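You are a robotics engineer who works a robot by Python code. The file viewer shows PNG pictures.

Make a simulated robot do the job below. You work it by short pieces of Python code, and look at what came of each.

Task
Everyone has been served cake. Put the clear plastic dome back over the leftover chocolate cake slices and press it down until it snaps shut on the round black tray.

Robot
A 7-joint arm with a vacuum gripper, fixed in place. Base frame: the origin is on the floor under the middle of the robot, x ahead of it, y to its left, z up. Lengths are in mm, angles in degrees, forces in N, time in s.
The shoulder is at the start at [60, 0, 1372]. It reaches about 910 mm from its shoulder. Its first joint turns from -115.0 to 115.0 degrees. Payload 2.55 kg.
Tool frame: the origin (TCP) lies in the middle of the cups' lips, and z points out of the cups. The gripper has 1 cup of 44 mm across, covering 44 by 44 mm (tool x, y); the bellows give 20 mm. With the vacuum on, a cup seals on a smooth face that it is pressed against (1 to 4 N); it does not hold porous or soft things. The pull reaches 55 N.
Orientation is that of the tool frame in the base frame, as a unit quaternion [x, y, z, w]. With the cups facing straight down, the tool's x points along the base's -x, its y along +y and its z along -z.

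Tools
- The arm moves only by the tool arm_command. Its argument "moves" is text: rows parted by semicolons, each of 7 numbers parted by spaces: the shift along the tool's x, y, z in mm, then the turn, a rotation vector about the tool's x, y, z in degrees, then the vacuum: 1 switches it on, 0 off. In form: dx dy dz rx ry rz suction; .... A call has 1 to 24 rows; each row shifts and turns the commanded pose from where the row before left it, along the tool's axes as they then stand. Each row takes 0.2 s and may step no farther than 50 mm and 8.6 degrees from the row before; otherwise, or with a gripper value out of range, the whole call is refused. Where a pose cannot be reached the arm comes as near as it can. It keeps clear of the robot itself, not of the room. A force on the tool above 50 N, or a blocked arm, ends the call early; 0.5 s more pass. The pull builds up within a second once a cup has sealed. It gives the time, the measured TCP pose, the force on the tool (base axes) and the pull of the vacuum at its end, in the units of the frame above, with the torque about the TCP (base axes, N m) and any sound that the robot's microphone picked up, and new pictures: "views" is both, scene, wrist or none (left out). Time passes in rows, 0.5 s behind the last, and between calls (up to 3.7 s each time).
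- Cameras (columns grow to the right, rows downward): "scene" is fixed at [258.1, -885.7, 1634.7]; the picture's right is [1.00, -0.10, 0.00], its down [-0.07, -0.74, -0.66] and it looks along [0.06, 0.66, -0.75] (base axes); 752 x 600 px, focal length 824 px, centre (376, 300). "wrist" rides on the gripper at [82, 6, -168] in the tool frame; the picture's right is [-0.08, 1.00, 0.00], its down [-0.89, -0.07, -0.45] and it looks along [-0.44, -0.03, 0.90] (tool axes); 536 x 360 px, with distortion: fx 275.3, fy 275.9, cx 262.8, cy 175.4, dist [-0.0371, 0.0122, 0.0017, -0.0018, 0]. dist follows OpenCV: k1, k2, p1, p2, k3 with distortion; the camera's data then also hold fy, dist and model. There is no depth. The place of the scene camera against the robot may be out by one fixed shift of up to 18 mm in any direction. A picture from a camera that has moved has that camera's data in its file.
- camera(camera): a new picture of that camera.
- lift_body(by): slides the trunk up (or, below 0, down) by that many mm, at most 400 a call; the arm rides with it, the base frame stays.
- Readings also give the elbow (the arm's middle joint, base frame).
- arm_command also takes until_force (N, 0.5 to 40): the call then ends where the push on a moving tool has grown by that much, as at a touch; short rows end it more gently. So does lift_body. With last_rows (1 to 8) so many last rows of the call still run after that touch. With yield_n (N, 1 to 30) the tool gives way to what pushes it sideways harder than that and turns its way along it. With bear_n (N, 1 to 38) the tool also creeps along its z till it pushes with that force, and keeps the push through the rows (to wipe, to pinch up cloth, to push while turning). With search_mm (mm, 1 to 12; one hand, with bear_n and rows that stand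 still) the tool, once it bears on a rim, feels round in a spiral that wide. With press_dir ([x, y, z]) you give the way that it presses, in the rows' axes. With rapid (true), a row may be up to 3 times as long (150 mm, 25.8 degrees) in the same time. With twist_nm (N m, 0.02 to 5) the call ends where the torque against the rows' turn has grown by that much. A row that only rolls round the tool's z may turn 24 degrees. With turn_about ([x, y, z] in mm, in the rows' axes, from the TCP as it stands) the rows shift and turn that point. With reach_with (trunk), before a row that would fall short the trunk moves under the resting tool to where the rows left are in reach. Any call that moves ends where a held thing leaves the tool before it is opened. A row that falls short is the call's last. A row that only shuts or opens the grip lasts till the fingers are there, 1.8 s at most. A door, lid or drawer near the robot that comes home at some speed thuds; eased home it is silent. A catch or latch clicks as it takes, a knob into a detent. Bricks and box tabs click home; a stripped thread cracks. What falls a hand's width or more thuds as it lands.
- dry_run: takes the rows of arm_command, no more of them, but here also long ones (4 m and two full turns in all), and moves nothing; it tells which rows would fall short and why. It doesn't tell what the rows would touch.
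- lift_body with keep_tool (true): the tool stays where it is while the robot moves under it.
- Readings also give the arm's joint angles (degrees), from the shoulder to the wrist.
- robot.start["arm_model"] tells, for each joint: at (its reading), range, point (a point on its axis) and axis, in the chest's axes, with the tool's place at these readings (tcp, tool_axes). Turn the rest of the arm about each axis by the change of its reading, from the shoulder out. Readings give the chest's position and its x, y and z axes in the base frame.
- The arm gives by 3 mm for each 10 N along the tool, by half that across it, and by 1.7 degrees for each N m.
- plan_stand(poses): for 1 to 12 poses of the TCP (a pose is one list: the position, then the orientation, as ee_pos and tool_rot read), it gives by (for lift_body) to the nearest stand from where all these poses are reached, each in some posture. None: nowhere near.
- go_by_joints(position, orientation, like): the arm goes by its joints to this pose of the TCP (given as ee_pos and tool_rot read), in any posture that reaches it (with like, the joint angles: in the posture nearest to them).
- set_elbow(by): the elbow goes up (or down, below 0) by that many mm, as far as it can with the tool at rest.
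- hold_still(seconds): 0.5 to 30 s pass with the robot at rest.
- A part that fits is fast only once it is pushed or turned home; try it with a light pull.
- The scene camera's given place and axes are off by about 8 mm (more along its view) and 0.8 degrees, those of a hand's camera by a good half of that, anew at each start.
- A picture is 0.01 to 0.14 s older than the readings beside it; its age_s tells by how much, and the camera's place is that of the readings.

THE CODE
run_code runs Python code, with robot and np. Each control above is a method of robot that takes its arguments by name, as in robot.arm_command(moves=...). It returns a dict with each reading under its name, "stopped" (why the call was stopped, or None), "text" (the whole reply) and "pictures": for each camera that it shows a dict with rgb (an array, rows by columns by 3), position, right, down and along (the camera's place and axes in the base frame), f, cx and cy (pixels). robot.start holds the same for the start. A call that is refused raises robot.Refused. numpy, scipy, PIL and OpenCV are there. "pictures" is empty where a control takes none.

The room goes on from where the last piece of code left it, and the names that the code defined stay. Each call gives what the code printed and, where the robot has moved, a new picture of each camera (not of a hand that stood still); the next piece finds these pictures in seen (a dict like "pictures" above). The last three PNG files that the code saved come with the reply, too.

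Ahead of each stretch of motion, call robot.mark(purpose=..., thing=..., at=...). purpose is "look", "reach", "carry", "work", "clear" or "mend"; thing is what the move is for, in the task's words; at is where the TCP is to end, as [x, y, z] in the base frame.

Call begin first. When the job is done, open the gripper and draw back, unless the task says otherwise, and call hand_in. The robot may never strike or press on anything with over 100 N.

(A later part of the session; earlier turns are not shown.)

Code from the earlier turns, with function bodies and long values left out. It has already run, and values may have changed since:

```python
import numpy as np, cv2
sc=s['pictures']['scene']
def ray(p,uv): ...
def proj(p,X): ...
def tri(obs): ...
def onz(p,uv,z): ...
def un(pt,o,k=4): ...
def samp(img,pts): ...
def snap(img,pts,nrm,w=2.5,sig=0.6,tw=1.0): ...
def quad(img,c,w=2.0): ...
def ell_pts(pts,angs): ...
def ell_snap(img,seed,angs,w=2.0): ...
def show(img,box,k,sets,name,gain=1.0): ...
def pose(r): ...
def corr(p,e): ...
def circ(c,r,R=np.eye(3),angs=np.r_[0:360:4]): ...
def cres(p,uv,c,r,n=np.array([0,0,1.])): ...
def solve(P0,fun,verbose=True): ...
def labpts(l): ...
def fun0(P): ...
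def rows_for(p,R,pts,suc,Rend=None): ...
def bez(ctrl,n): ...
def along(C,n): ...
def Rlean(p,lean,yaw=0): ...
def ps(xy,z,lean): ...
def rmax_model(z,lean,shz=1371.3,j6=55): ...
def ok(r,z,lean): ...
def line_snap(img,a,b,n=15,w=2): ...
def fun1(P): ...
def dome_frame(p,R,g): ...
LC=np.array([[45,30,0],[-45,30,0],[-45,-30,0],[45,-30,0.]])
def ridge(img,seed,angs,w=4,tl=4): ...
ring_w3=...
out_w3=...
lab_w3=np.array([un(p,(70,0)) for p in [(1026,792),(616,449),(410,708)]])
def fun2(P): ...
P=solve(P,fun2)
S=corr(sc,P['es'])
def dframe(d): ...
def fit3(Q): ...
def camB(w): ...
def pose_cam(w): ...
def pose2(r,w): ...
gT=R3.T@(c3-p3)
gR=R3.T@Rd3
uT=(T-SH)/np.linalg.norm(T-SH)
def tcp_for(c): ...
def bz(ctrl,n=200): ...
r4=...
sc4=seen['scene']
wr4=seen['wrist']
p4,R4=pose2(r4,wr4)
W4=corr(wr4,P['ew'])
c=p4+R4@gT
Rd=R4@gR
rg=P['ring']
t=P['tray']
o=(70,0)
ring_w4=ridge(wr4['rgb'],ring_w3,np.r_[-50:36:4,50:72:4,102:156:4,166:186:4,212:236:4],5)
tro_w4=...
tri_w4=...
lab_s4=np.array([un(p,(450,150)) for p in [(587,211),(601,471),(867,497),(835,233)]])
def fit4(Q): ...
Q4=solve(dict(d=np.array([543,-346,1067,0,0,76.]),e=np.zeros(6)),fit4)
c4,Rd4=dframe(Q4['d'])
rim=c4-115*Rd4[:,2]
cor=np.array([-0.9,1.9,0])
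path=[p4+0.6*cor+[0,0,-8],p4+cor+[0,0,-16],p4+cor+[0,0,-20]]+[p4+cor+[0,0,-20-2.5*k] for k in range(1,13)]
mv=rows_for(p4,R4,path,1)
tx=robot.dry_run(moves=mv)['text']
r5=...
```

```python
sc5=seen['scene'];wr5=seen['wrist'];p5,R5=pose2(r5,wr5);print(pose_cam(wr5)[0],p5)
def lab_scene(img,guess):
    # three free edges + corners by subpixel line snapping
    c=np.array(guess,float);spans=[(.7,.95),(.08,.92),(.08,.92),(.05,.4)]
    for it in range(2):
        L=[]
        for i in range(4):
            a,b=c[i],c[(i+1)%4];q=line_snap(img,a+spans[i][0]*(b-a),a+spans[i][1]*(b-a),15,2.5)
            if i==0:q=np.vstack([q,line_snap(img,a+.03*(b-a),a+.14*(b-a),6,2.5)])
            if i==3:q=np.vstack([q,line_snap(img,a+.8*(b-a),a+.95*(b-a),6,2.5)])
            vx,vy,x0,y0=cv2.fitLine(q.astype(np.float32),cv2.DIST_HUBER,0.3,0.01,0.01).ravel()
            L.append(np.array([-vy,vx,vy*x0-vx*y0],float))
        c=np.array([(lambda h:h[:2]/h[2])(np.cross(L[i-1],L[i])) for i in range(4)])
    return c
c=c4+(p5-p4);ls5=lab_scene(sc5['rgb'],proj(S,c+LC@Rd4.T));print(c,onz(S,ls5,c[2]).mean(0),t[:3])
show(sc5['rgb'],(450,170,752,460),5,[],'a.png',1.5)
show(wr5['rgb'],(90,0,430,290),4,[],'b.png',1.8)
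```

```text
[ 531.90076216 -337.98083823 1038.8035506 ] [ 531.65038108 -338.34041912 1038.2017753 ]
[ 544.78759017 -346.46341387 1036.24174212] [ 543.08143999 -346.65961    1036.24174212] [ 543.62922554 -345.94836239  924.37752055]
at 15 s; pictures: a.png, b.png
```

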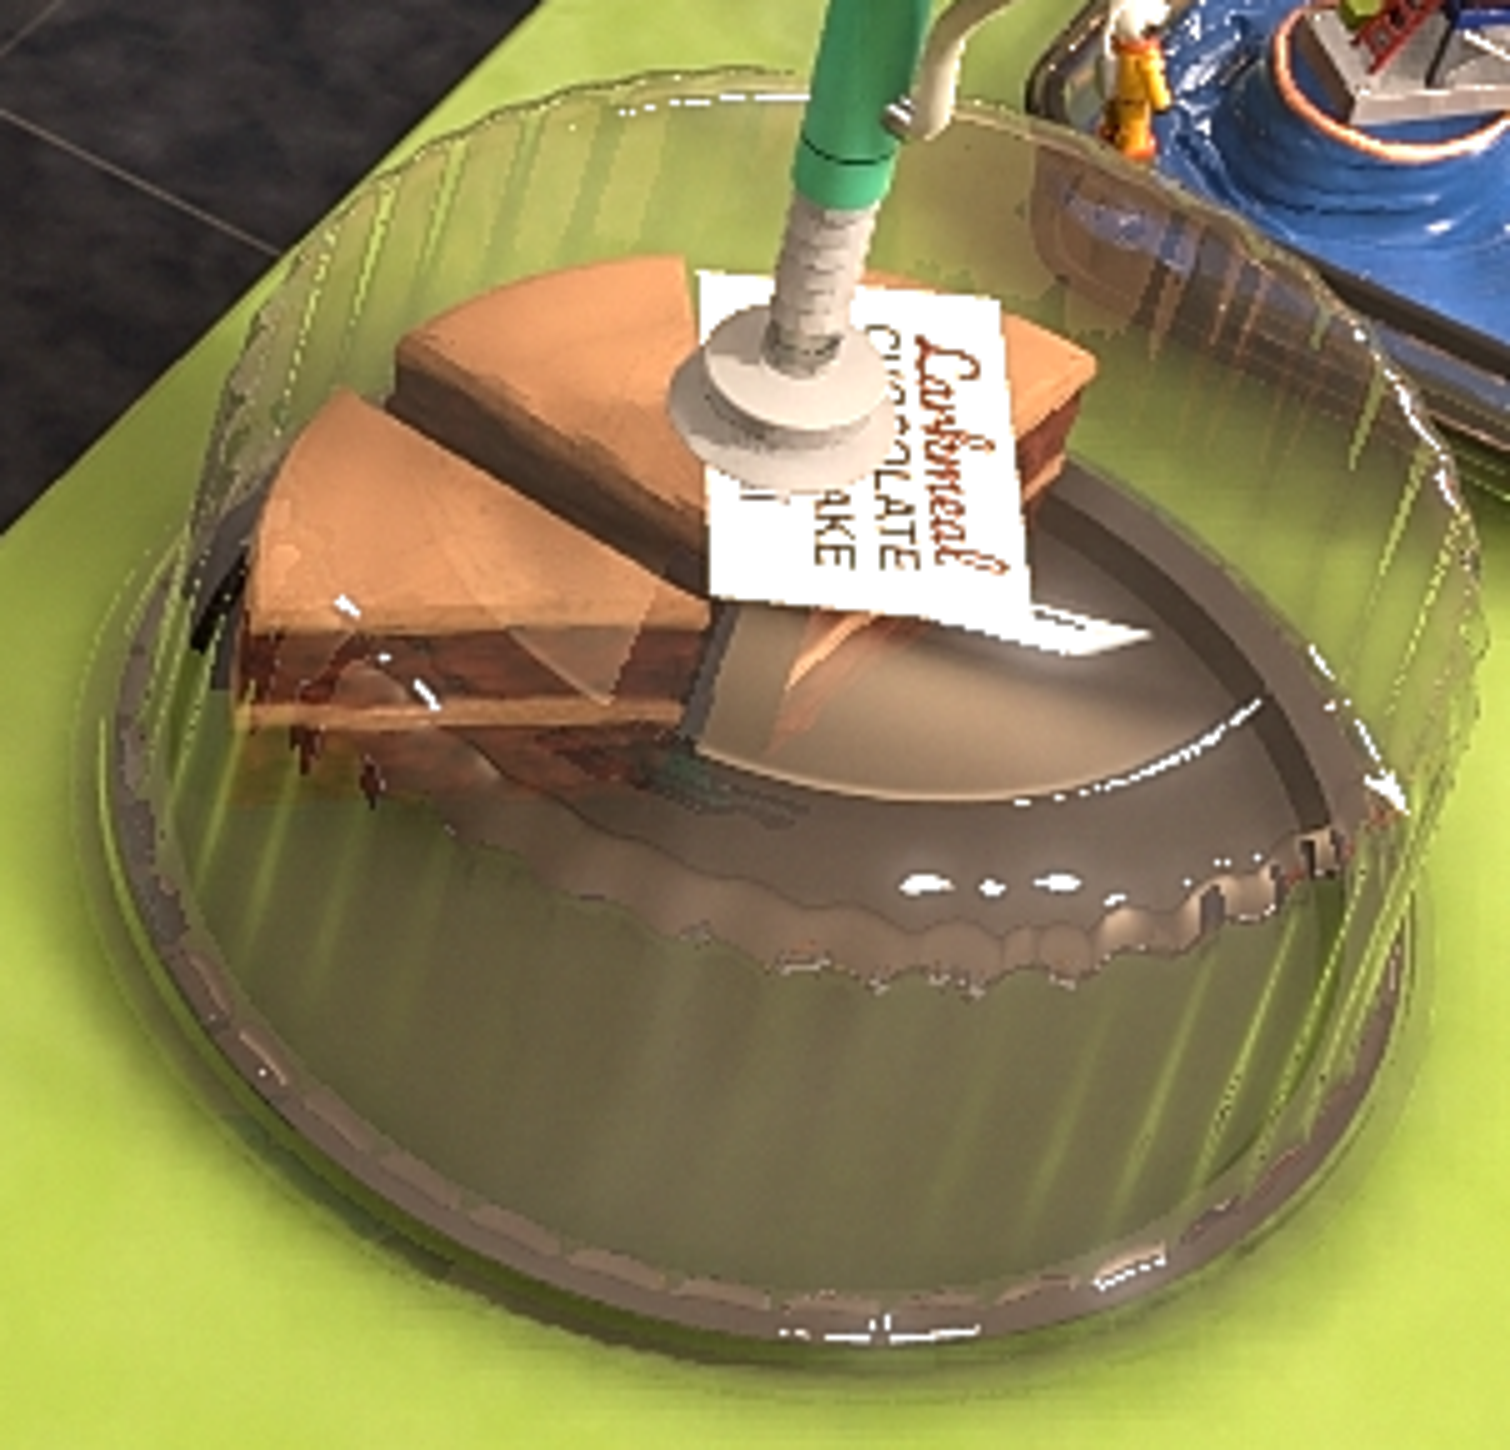

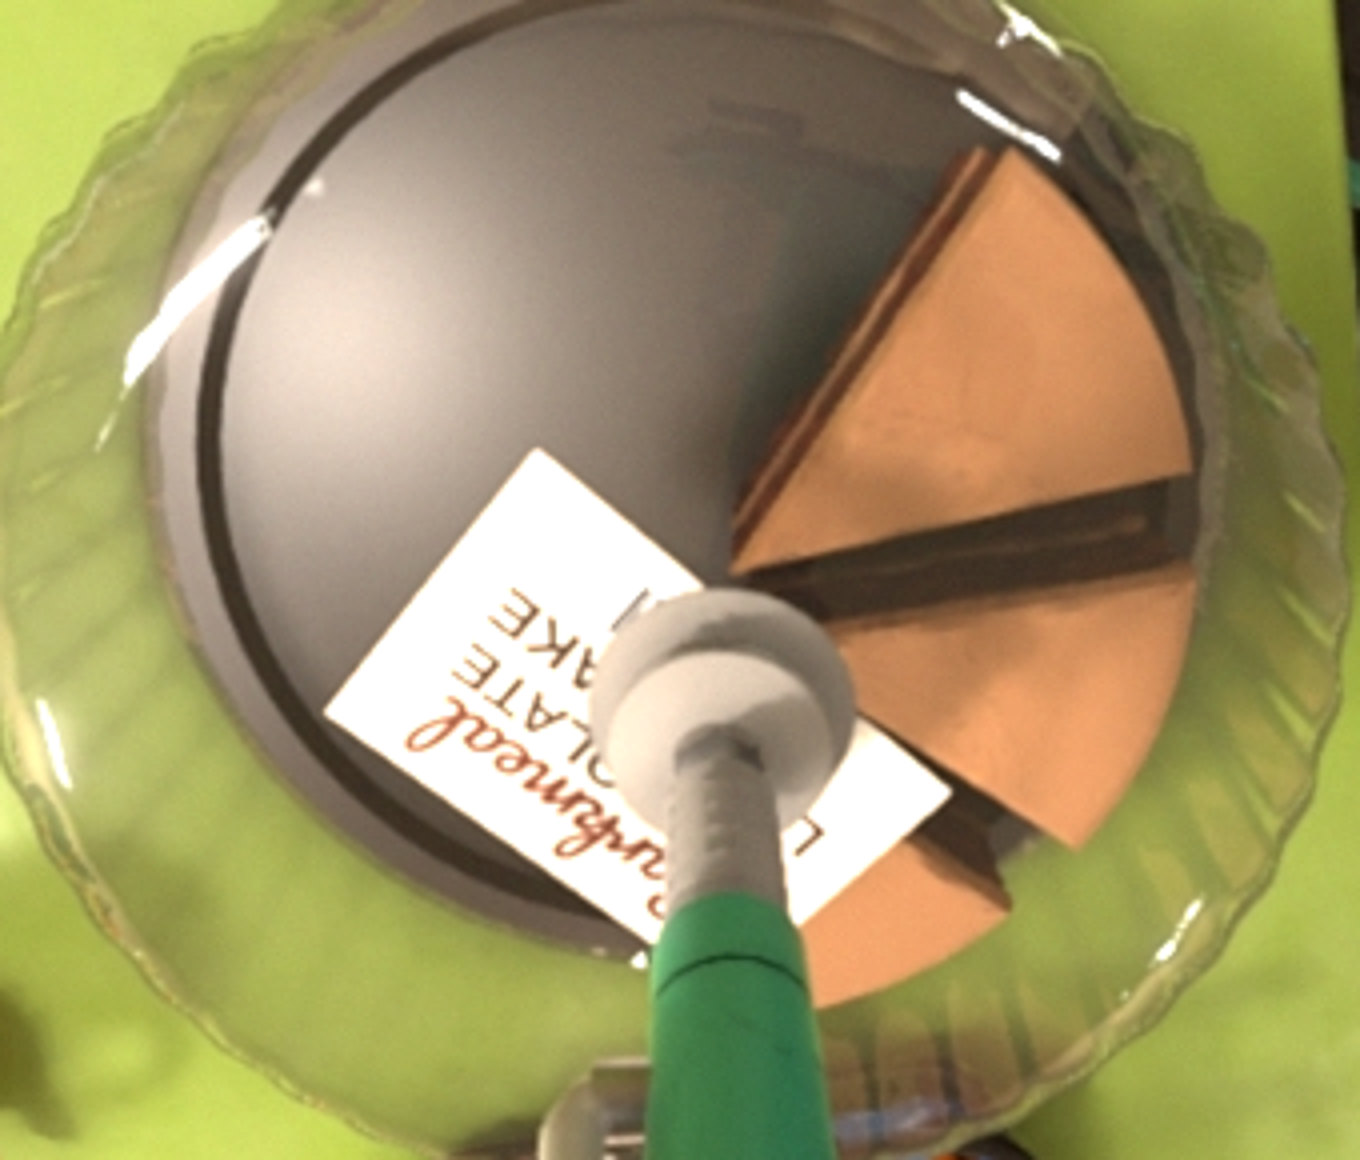

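```python
dz=(R5[:,2]+np.array([0,0,-1.]))/2
path=[p5+dz*1.25*k for k in range(1,25)]
mv=rows_for(p5,R5,path,1)
tx=robot.dry_run(moves=mv)['text'];print(tx)
if 'every row' in tx:
    robot.mark(purpose='work',thing='clear plastic dome',at=[float(v) for v in p5+dz*10])
    r6=robot.arm_command(moves=mv,until_force=30,views='both');print(r6['text'])
```

```text
every row is in reach
clock: 19.8
ee_pos: [533.2, -340.0, 1023.6]
tool_rot: [-0.265, 0.964, -0.027, 0.012]
contact_force: [-7.0, 1.2, 25.6]
torque: [0.24, 0.16, 0.04]
pull: 55.1
joint angles: [35.2, 75.0, 3.8, 51.1, -1.2, 47.5, -65.2]
elbow: [313.9, -181.5, 1466.4]
joints allow a turn about the tool's z of: [230.0, -100.0]
trunk travel left (down, up): [-983.0, 7.0]
chest position: [-9.1, 7.2, 1431.2]
chest axes: [[1.0, -0.0001, 0.0062], [0.0002, 1.0, -0.0039], [-0.0062, 0.0039, 1.0]]
heard: snap
at 20 s; pictures: scene, wrist
```

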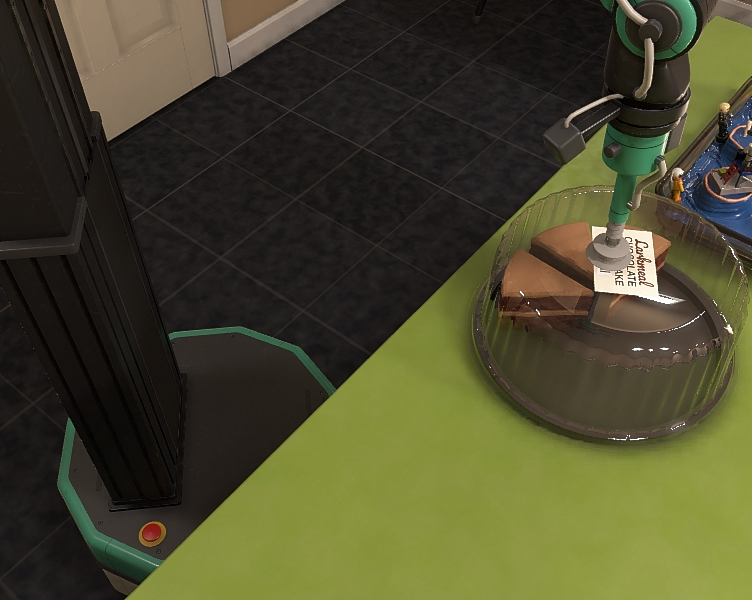

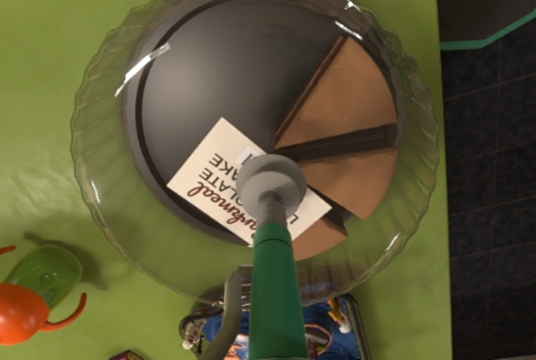

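```python
sc6=seen['scene'];wr6=seen['wrist'];p6,R6=pose2(r6,wr6);print(p6)
ls6=lab_scene(sc6['rgb'],ls5+[1.5,1.5]);print(ls6-ls5)
def shift(a,b,box):
    A=cv2.cvtColor(a,cv2.COLOR_RGB2GRAY).astype(np.float32)[box[1]:box[3],box[0]:box[2]];B=cv2.cvtColor(b,cv2.COLOR_RGB2GRAY).astype(np.float32)
    M=np.array([[1,0,box[0]],[0,1,box[1]]],np.float32)
    cc,M=cv2.findTransformECC(A,B,M,cv2.MOTION_TRANSLATION,(3,100,1e-6),None,3);return (M[:,2]-box[:2]).round(2),round(cc,2)
print('cake',shift(sc5['rgb'],sc6['rgb'],(512,218,580,275)),shift(sc5['rgb'],sc6['rgb'],(657,230,676,262)))
show(sc6['rgb'],(450,170,752,460),5,[],'a.png',1.5)
show(wr6['rgb'],(70,0,450,310),4,[],'b.png',1.8)
```

```text
[ 533.56021677 -340.27572426 1024.03627658]
[[1.99620981 1.85872272]
 [2.18140214 2.0328446 ]
 [2.47969684 2.45423369]
 [2.08127955 1.97578261]]
cake (array([2.17, 0.77]), 1.0) (array([1.67, 0.57]), 0.99)
at 20 s; pictures: a.png, b.png
```

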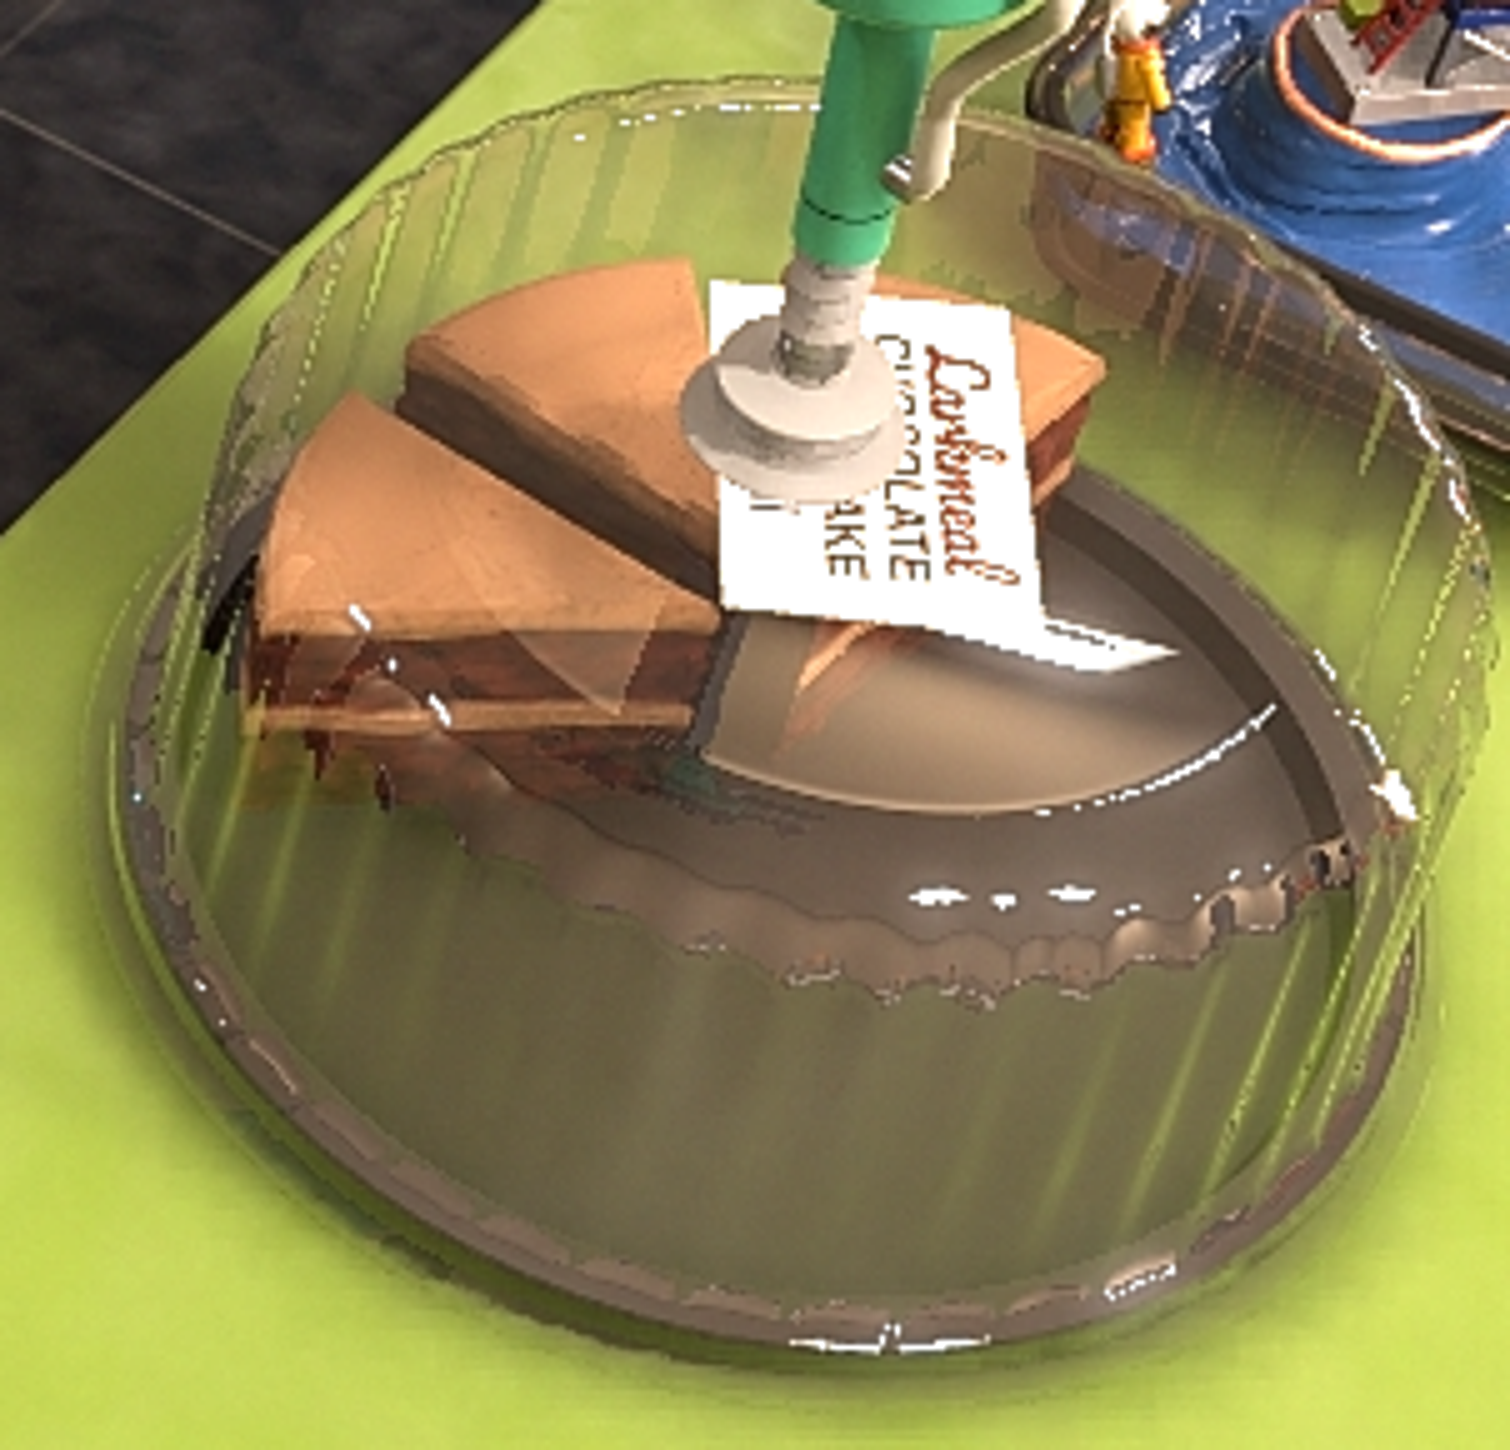

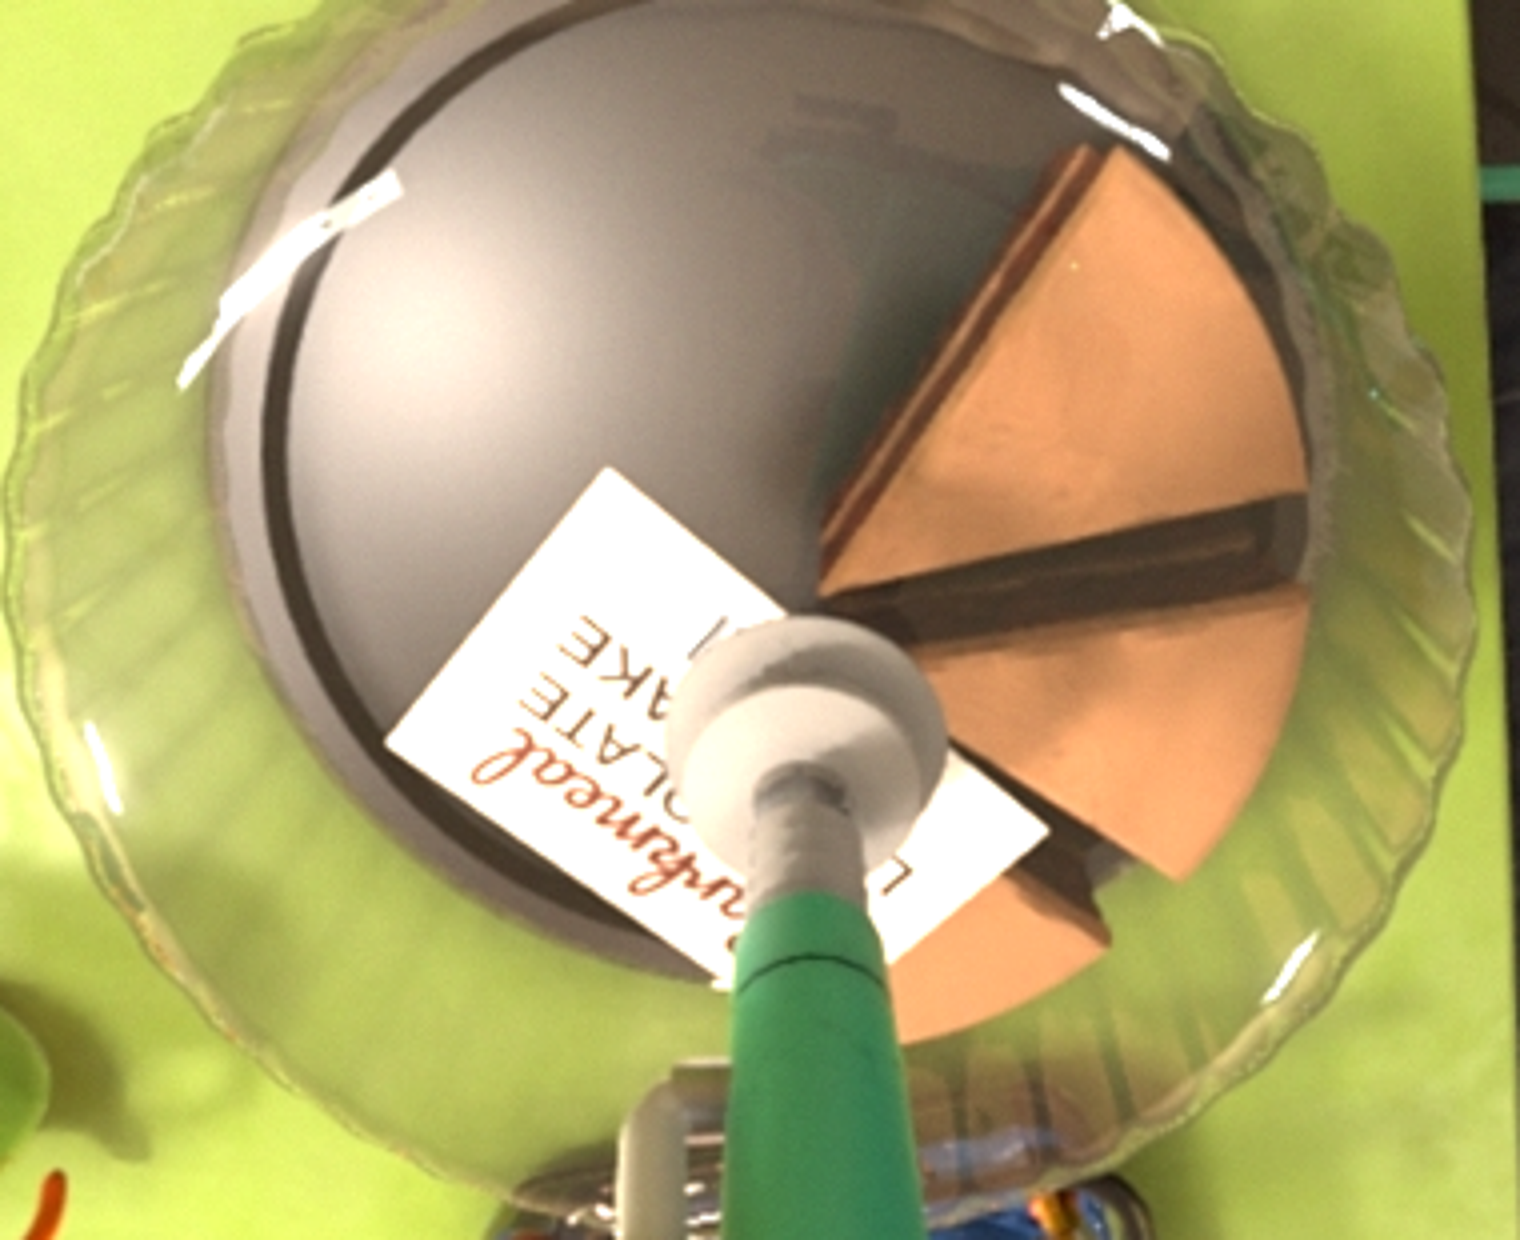

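```python
def measure(scx,wrx,lsx,lwx,tguess,cguess,name=None):
    Q=dict(d=np.r_[cguess,0,0,75.7],e=Q4['e'].copy(),t=np.array(tguess,float));rg=P['ring'];ou=P['out'];t=P['tray']
    for it in range(2):
        W_=corr(corr(wrx,Q['e']),P['ew']);c,Rd=dframe(Q['d']);tc=np.r_[Q['t'],t[2]]
        ti_w=ell_snap(wrx['rgb'],proj(W_,circ(tc,t[4]+(0.6 if it==0 else 0))),np.r_[104:200:3,218:250:3],1.8)
        ti_s=ell_snap(scx['rgb'],proj(S,circ(tc,t[4])),np.r_[-44:-8:3,60:130:4],1.3)
        ou_w=ridge(wrx['rgb'],proj(W_,circ(c-ou[0]*Rd[:,2],ou[1],Rd)),np.r_[-40:60:2,112:225:2],5,3)
        def f(Q):
            c,Rd=dframe(Q['d']);n=Rd[:,2];W_=corr(corr(wrx,Q['e']),P['ew']);tc=np.r_[Q['t'],t[2]]
            return dict(e=Q['e']/[1.5,1.5,1.5,.15,.15,.15],ls=(proj(S,c+LC@Rd.T)-lsx)/.5,lw=(proj(W_,c+LC[:3]@Rd.T)-lwx)/1.2,
              ow=cres(W_,ou_w,c-ou[0]*n,ou[1],n)/3,ti=cres(W_,ti_w,tc,t[4])/.8,ts=cres(S,ti_s,tc,t[4])/.8)
        Q=solve(Q,f,verbose=it==1)
    if name: show(wrx['rgb'],(60,0,450,310),3,[ti_w,ou_w,lwx],name,1.5)
    return Q
Q5=measure(sc5,wr5,ls5,np.array([un(p,(90,0)) for p in [(952,792),(536,446),(322,712)]]),t[:2],[543.5,-346,1036])
Q6=measure(sc6,wr6,ls6,np.array([un(p,(70,0)) for p in [(1051,830),(608,465),(383,745)]]),t[:2]+[2,-1.2],[545.5,-347.2,1034],'a.png')
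for Q in (Q5,Q6):print((Q['d'][:2]-Q['t']).round(2),Q['d'][2:].round(2))
```

```text
d [ 5.4336e+02 -3.4628e+02  1.0360e+03  5.0000e-02  3.9000e-01  7.5740e+01] +- [0.34 0.51 0.55 0.34 0.37 0.28]
e [ 0.21 -1.34  0.43  0.06 -0.01 -0.01] +- [0.68 0.7  0.5  0.12 0.13 0.14]
t [ 543.63 -346.81] +- [0.33 0.31]
{'e': 0.42, 'ls': 1.22, 'lw': 0.51, 'ow': 0.34, 'ti': 0.16, 'ts': 0.39}
d [ 5.45470e+02 -3.47620e+02  1.03434e+03  1.10000e-01  1.50000e-01
  7.57800e+01] +- [0.35 0.5  0.52 0.33 0.39 0.29]
e [ 0.19 -0.52  0.12  0.04  0.02  0.01] +- [0.66 0.65 0.49 0.12 0.13 0.14]
t [ 545.44 -347.53] +- [0.32 0.3 ]
{'e': 0.2, 'ls': 1.56, 'lw': 0.6, 'ow': 0.34, 'ti': 0.09, 'ts': 0.26}
[-0.28  0.53] [1.036e+03 5.000e-02 3.900e-01 7.574e+01]
[ 0.03 -0.1 ] [1.03434e+03 1.10000e-01 1.50000e-01 7.57800e+01]
at 20 s; pictures: a.png
```

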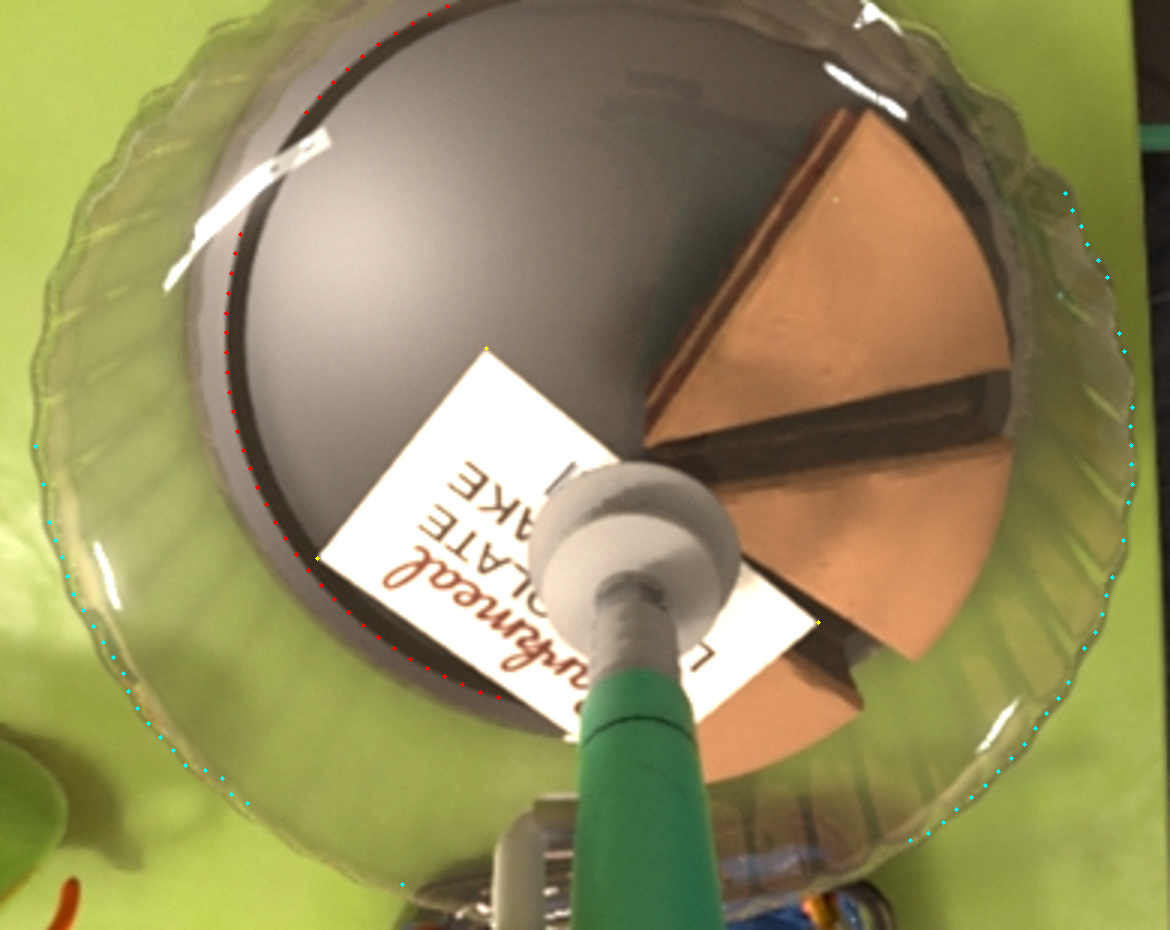

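```python
cmd6=p5+dz*30
end=p5+np.array([1.8,-1.1,1.5])
robot.mark(purpose='work',thing='clear plastic dome',at=[float(v) for v in end])
mid=cmd6+(end-cmd6)*0.45
ra=robot.arm_command(moves=rows_for(cmd6,R5,[cmd6+(mid-cmd6)*k for k in (.3,.65,1)],1));print(ra['ee_pos'],ra['contact_force'],ra['stopped'])
if ra['contact_force'][2]>7 and not ra['stopped']:
    r7=robot.arm_command(moves=rows_for(mid,R5,[mid+(end-mid)*k for k in (.27,.52,.7,.82,.92,1,1,1,1)],1),views='both');print(r7['text'])
```

```text
[535.1, -339.3, 1023.0] [-0.5, -1.7, 1.7] None
at 21 s; pictures: scene, wrist
```

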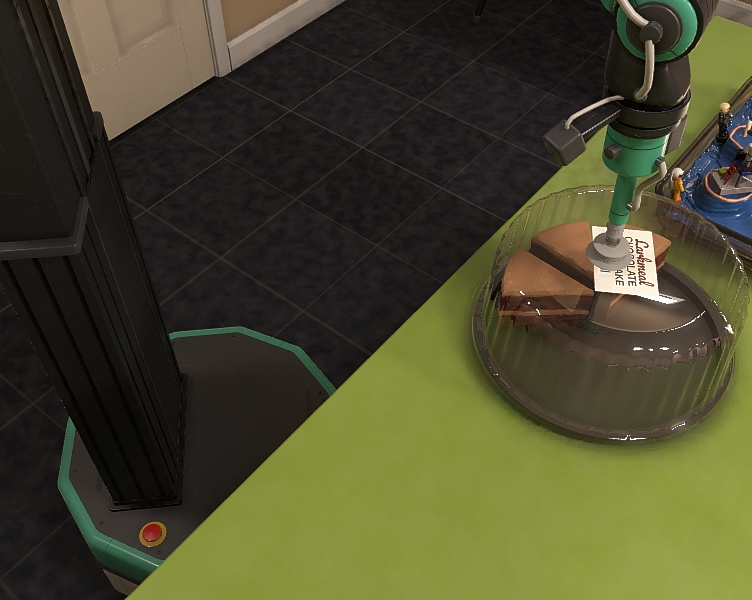

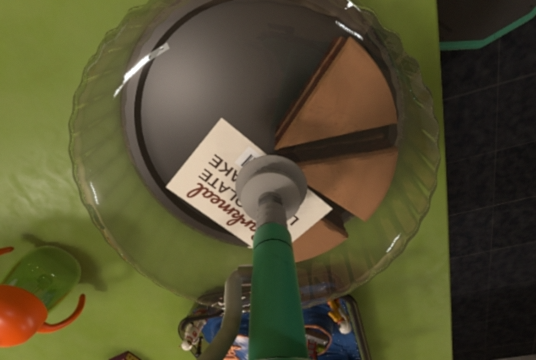

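```python
sca=seen['scene'];wra=seen['wrist'];pa,Ra=pose2(ra,wra)
robot.mark(purpose='work',thing='clear plastic dome',at=[float(v) for v in pa+[0,0,5]])
r7=robot.arm_command(moves=rows_for(pa,Ra,[pa+[0,0,k] for k in (1.5,3,4.2,5,5,5,5,5)],1),views='both');print(r7['text'])
sc7=r7['pictures']['scene'];wr7=r7['pictures']['wrist']
print('cake',shift(sca['rgb'],sc7['rgb'],(512,218,580,275)),shift(sca['rgb'],sc7['rgb'],(657,230,676,262)),'label',shift(sca['rgb'],sc7['rgb'],(598,268,656,292)))
print('wrist cake',shift(wra['rgb'],wr7['rgb'],(310,60,385,160)),'label',shift(wra['rgb'],wr7['rgb'],(185,150,235,205)),'rim',shift(wra['rgb'],wr7['rgb'],(125,100,165,200)))
```

```text
clock: 22.4
ee_pos: [532.6, -339.7, 1025.2]
tool_rot: [-0.264, 0.964, -0.027, 0.008]
contact_force: [-0.2, 0.0, -3.9]
mean force: [0.38, 0.22, -3.75]
torque: [-0.09, 0.06, -0.04]
pull: 54.9
joint angles: [35.2, 72.4, 5.0, 53.8, -1.7, 46.1, -64.8]
elbow: [312.1, -179.7, 1476.3]
joints allow a turn about the tool's z of: [230.0, -100.0]
trunk travel left (down, up): [-983.0, 7.0]
chest position: [-3.1, 3.1, 1431.3]
chest axes: [[1.0, 0.0, 0.0021], [0.0, 1.0, -0.002], [-0.0021, 0.002, 1.0]]
cake (array([-1.27, -0.16]), 1.0) (array([-1.24,  0.33]), 1.0) label (array([-1.39, -1.39]), 0.96)
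wrist cake (array([-0.98, -0.62]), 1.0) label (array([ 0.32, -1.06]), 0.99) rim (array([-0.03, -0.74]), 1.0)
at 22 s; pictures: scene, wrist
```

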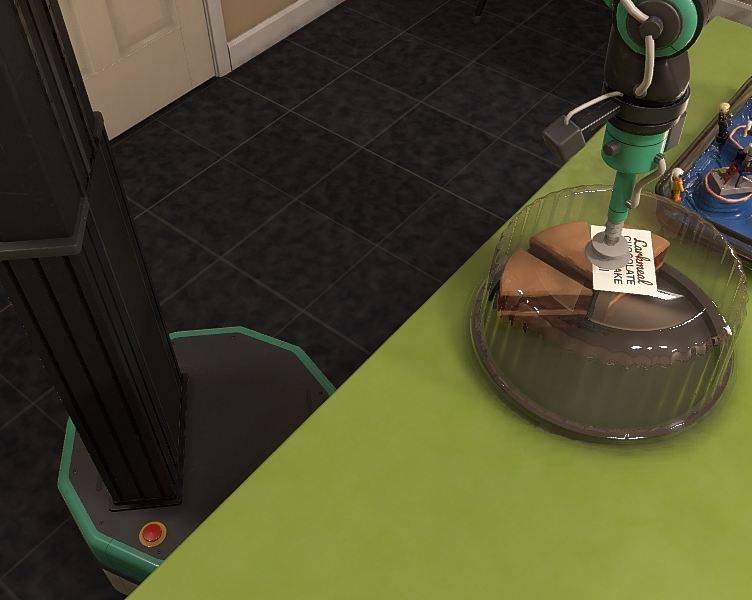

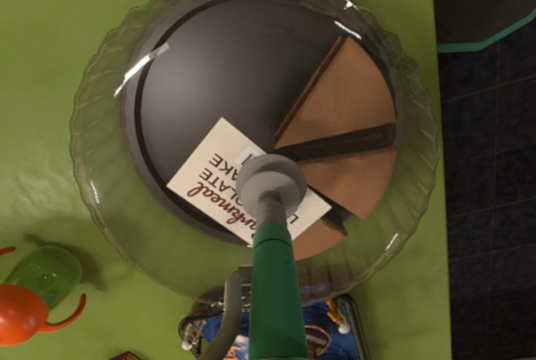

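```python
sc7b=seen['scene'];wr7b=seen['wrist']
lsa=lab_scene(sca['rgb'],ls6);ls7=lab_scene(sc7b['rgb'],ls6+[-1,-1]);print(lsa-ls6,ls7-lsa)
for nm,box in dict(cake12=(512,218,580,275),cake1=(500,280,585,312),cake3=(657,230,676,262),text=(618,235,650,285),rimnear=(560,420,680,445),rimfar=(665,265,715,300),blue=(700,140,750,190)).items():
    print(nm,shift(sc6['rgb'],sca['rgb'],box),shift(sca['rgb'],sc7b['rgb'],box))
lw6=np.array([un(p,(70,0)) for p in [(1051,830),(608,465),(383,745)]])
lw7=np.array([q+shift(wr6['rgb'],wr7b['rgb'],(int(q[0])-10,int(q[1])-10,int(q[0])+10,int(q[1])+10))[0] for q in lw6]);print(lw7-lw6)
Q7=measure(sc7b,wr7b,ls7,lw7,Q6['t']+[-1,0],[544.5,-347,1035])
for Q in (Q5,Q6,Q7):print((Q['d'][:2]-Q['t']).round(2),Q['d'][2:].round(2))
show(sc7b['rgb'],(450,170,752,460),5,[],'a.png',1.5)
```

```text
[[ 0.10431315 -0.18152984]
 [ 0.18435663 -0.31576502]
 [ 0.07413386 -0.24121462]
 [ 0.27598388 -0.30250421]] [[-1.10732146 -0.89056244]
 [-1.29320776 -0.7707917 ]
 [-1.48156238 -3.17579849]
 [-1.40310108 -0.72965226]]
cake12 (array([ 0.28, -0.51]), 1.0) (array([-1.28, -0.17]), 1.0)
cake1 (array([ 0.2, -0.6]), 0.99) (array([-1.18, -0.69]), 0.98)
cake3 (array([ 0.18, -0.51]), 1.0) (array([-1.24,  0.33]), 1.0)
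text (array([ 0.23, -0.28]), 0.98) (array([-1.38, -1.12]), 0.97)
rimnear (array([ 0.08, -0.33]), 0.96) (array([-1.41, -0.69]), 0.95)
rimfar (array([ 0.45, -0.3 ]), 0.99) (array([-5.59, -4.86]), 0.95)
blue (array([-0.02, -0.  ]), 1.0) (array([-0., -0.]), 1.0)
[[-0.13 -0.22]
 [-0.11  0.01]
 [-0.28  0.28]]
d [ 5.44430e+02 -3.46210e+02  1.03503e+03 -1.20000e-01  4.30000e-01
  7.58300e+01] +- [0.37 0.48 0.57 0.28 0.33 0.27]
e [ 0.41 -0.62  0.77  0.05  0.15  0.06] +- [0.77 0.66 0.68 0.12 0.15 0.15]
t [ 544.16 -347.26] +- [0.35 0.33]
{'e': 0.55, 'ls': 0.45, 'lw': 0.75, 'ow': 0.38, 'ti': 0.45, 'ts': 0.68}
[-0.28  0.53] [1.036e+03 5.000e-02 3.900e-01 7.574e+01]
[ 0.03 -0.1 ] [1.03434e+03 1.10000e-01 1.50000e-01 7.57800e+01]
[0.27 1.05] [ 1.03503e+03 -1.20000e-01  4.30000e-01  7.58300e+01]
at 22 s; pictures: a.png
```

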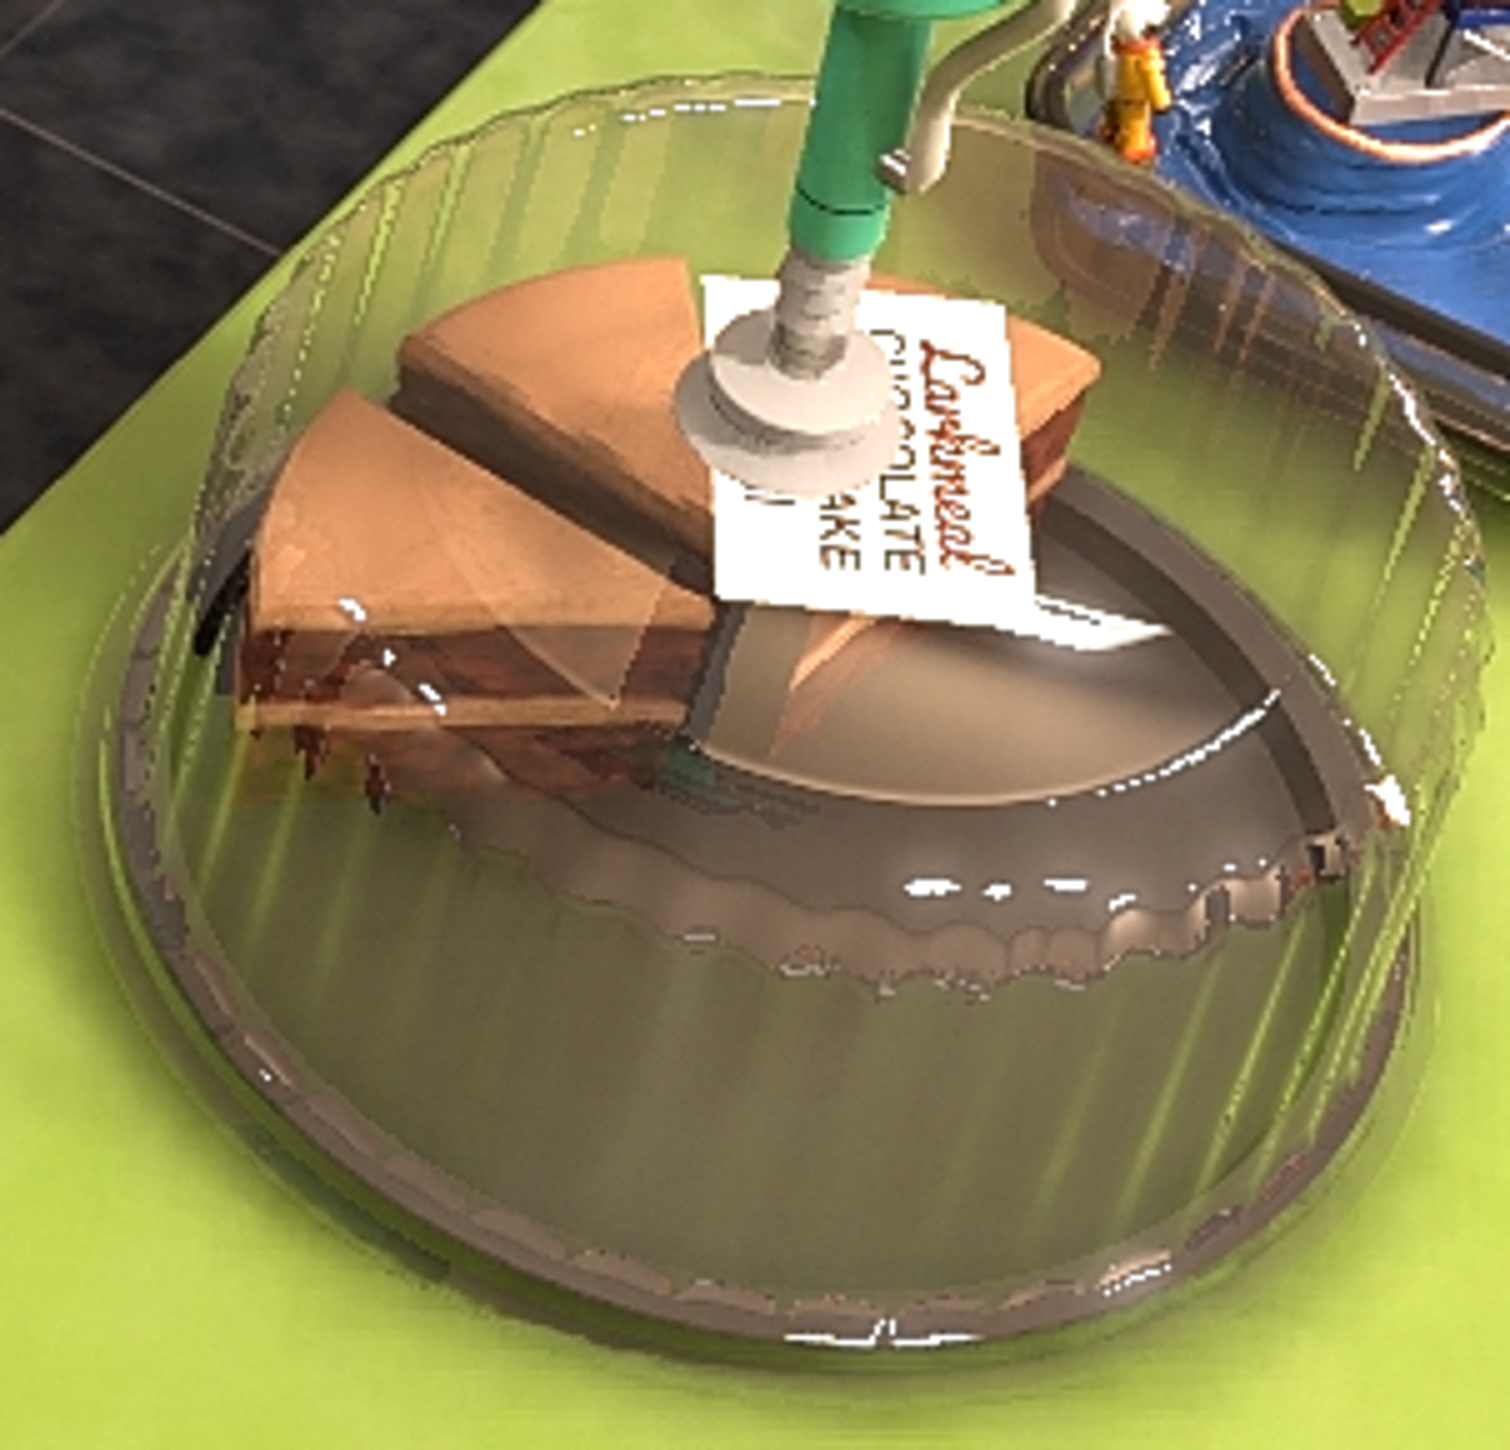

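```python
p7,R7=pose2(r7,wr7)
low=p7+[0,0,-4.5];back=np.r_[p7[:2]-60*uT,1160]
robot.mark(purpose='clear',thing='clear plastic dome',at=[float(v) for v in back])
r8=robot.arm_command(moves=rows_for(p7,R7,[p7+[0,0,-2.5],low,low,low],[1,1,1,0]));print(r8['text'])
if r8['pull']<3:
    path=bez([low,low-R7[:,2]*70,np.r_[p7[:2]-15*uT,1115],back],9)
    mv=rows_for(low,R7,path,0)
    tx=robot.dry_run(moves=mv)['text'];print(tx)
    if 'every row' in tx:
        r9=robot.arm_command(moves=mv,views='both');print(r9['text'])
```

```text
clock: 23.9
ee_pos: [536.8, -341.1, 1025.5]
tool_rot: [-0.266, 0.964, -0.024, 0.008]
contact_force: [0.1, -0.9, 3.4]
mean force: [-1.41, 0.83, 3.55]
torque: [0.02, -0.04, 0.04]
pull: 0.1
joint angles: [35.1, 72.3, 4.9, 53.8, -1.5, 46.2, -64.9]
elbow: [312.1, -179.7, 1476.3]
joints allow a turn about the tool's z of: [230.0, -100.0]
trunk travel left (down, up): [-983.0, 7.0]
chest position: [0.8, 1.0, 1429.4]
chest axes: [[1.0, 0.0, -0.0006], [0.0, 1.0, 0.0], [0.0006, 0.0, 1.0]]
every row is in reach
clock: 26.1
ee_pos: [488.2, -305.6, 1161.6]
tool_rot: [-0.264, 0.964, -0.023, 0.007]
contact_force: [-0.5, 0.4, 0.0]
torque: [0.03, 0.01, 0.02]
pull: 0.1
joint angles: [34.9, 42.5, 9.3, 79.2, -1.6, 46.5, -64.6]
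elbow: [265.3, -143.1, 1615.2]
joints allow a turn about the tool's z of: [230.0, -100.0]
trunk travel left (down, up): [-983.0, 7.0]
chest position: [1.8, -0.7, 1430.7]
chest axes: [[1.0, 0.0, -0.0011], [0.0, 1.0, 0.0002], [0.0011, -0.0002, 1.0]]
at 26 s; pictures: scene, wrist
```

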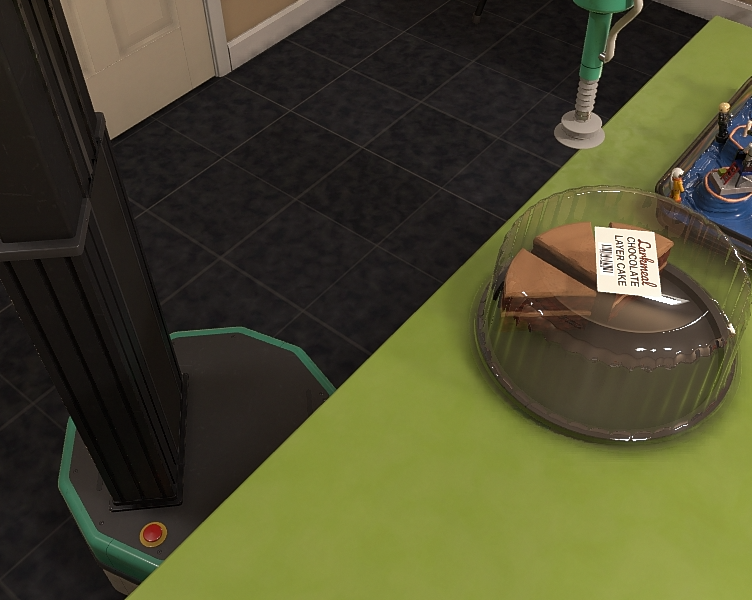

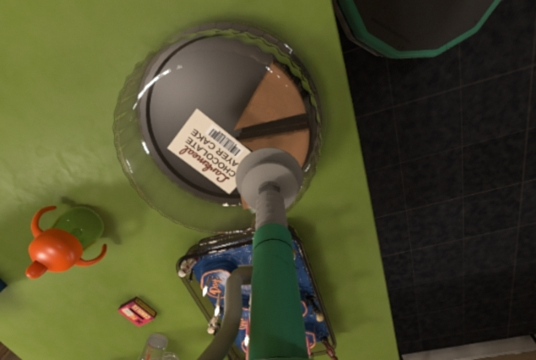

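```python
sc9=seen['scene'];wr9=seen['wrist']
for nm,box in dict(cake12=(512,218,580,275),cake1=(500,280,585,312),cake3=(660,230,678,262),labtop=(632,220,662,236),labbot=(590,280,606,298),rimnear=(560,420,680,445),blue=(700,140,750,190)).items():
    print(nm,shift(sca['rgb'],sc9['rgb'],box))
print('blue vs start',shift(sc['rgb'],sc9['rgb'],(700,140,750,190)))
ls9=lab_scene(sc9['rgb'],lsa+[2.5,0.5]);print(ls9-lsa,onz(S,ls9,1034.3).mean(0))
show(sc9['rgb'],(450,170,752,460),5,[],'a.png',1.4)
show(wr9['rgb'],(100,5,345,250),5,[],'b.png',1.7)
```

```text
cake12 (array([1.6 , 0.06]), 0.96)
cake1 (array([2.75, 0.77]), 0.97)
cake3 (array([2.43, 0.67]), 0.99)
labtop (array([2.56, 0.42]), 1.0)
labbot (array([2.57, 0.4 ]), 0.99)
rimnear (array([2.58, 0.65]), 0.96)
blue (array([-0.,  0.]), 1.0)
blue vs start (array([ 0.01, -0.02]), 1.0)
[[2.81036929 0.46676465]
 [2.71785539 0.48438448]
 [2.82785309 0.74035537]
 [2.50196465 0.38921092]] [ 548.06873055 -348.53608605 1034.3       ]
at 26 s; pictures: a.png, b.png
```

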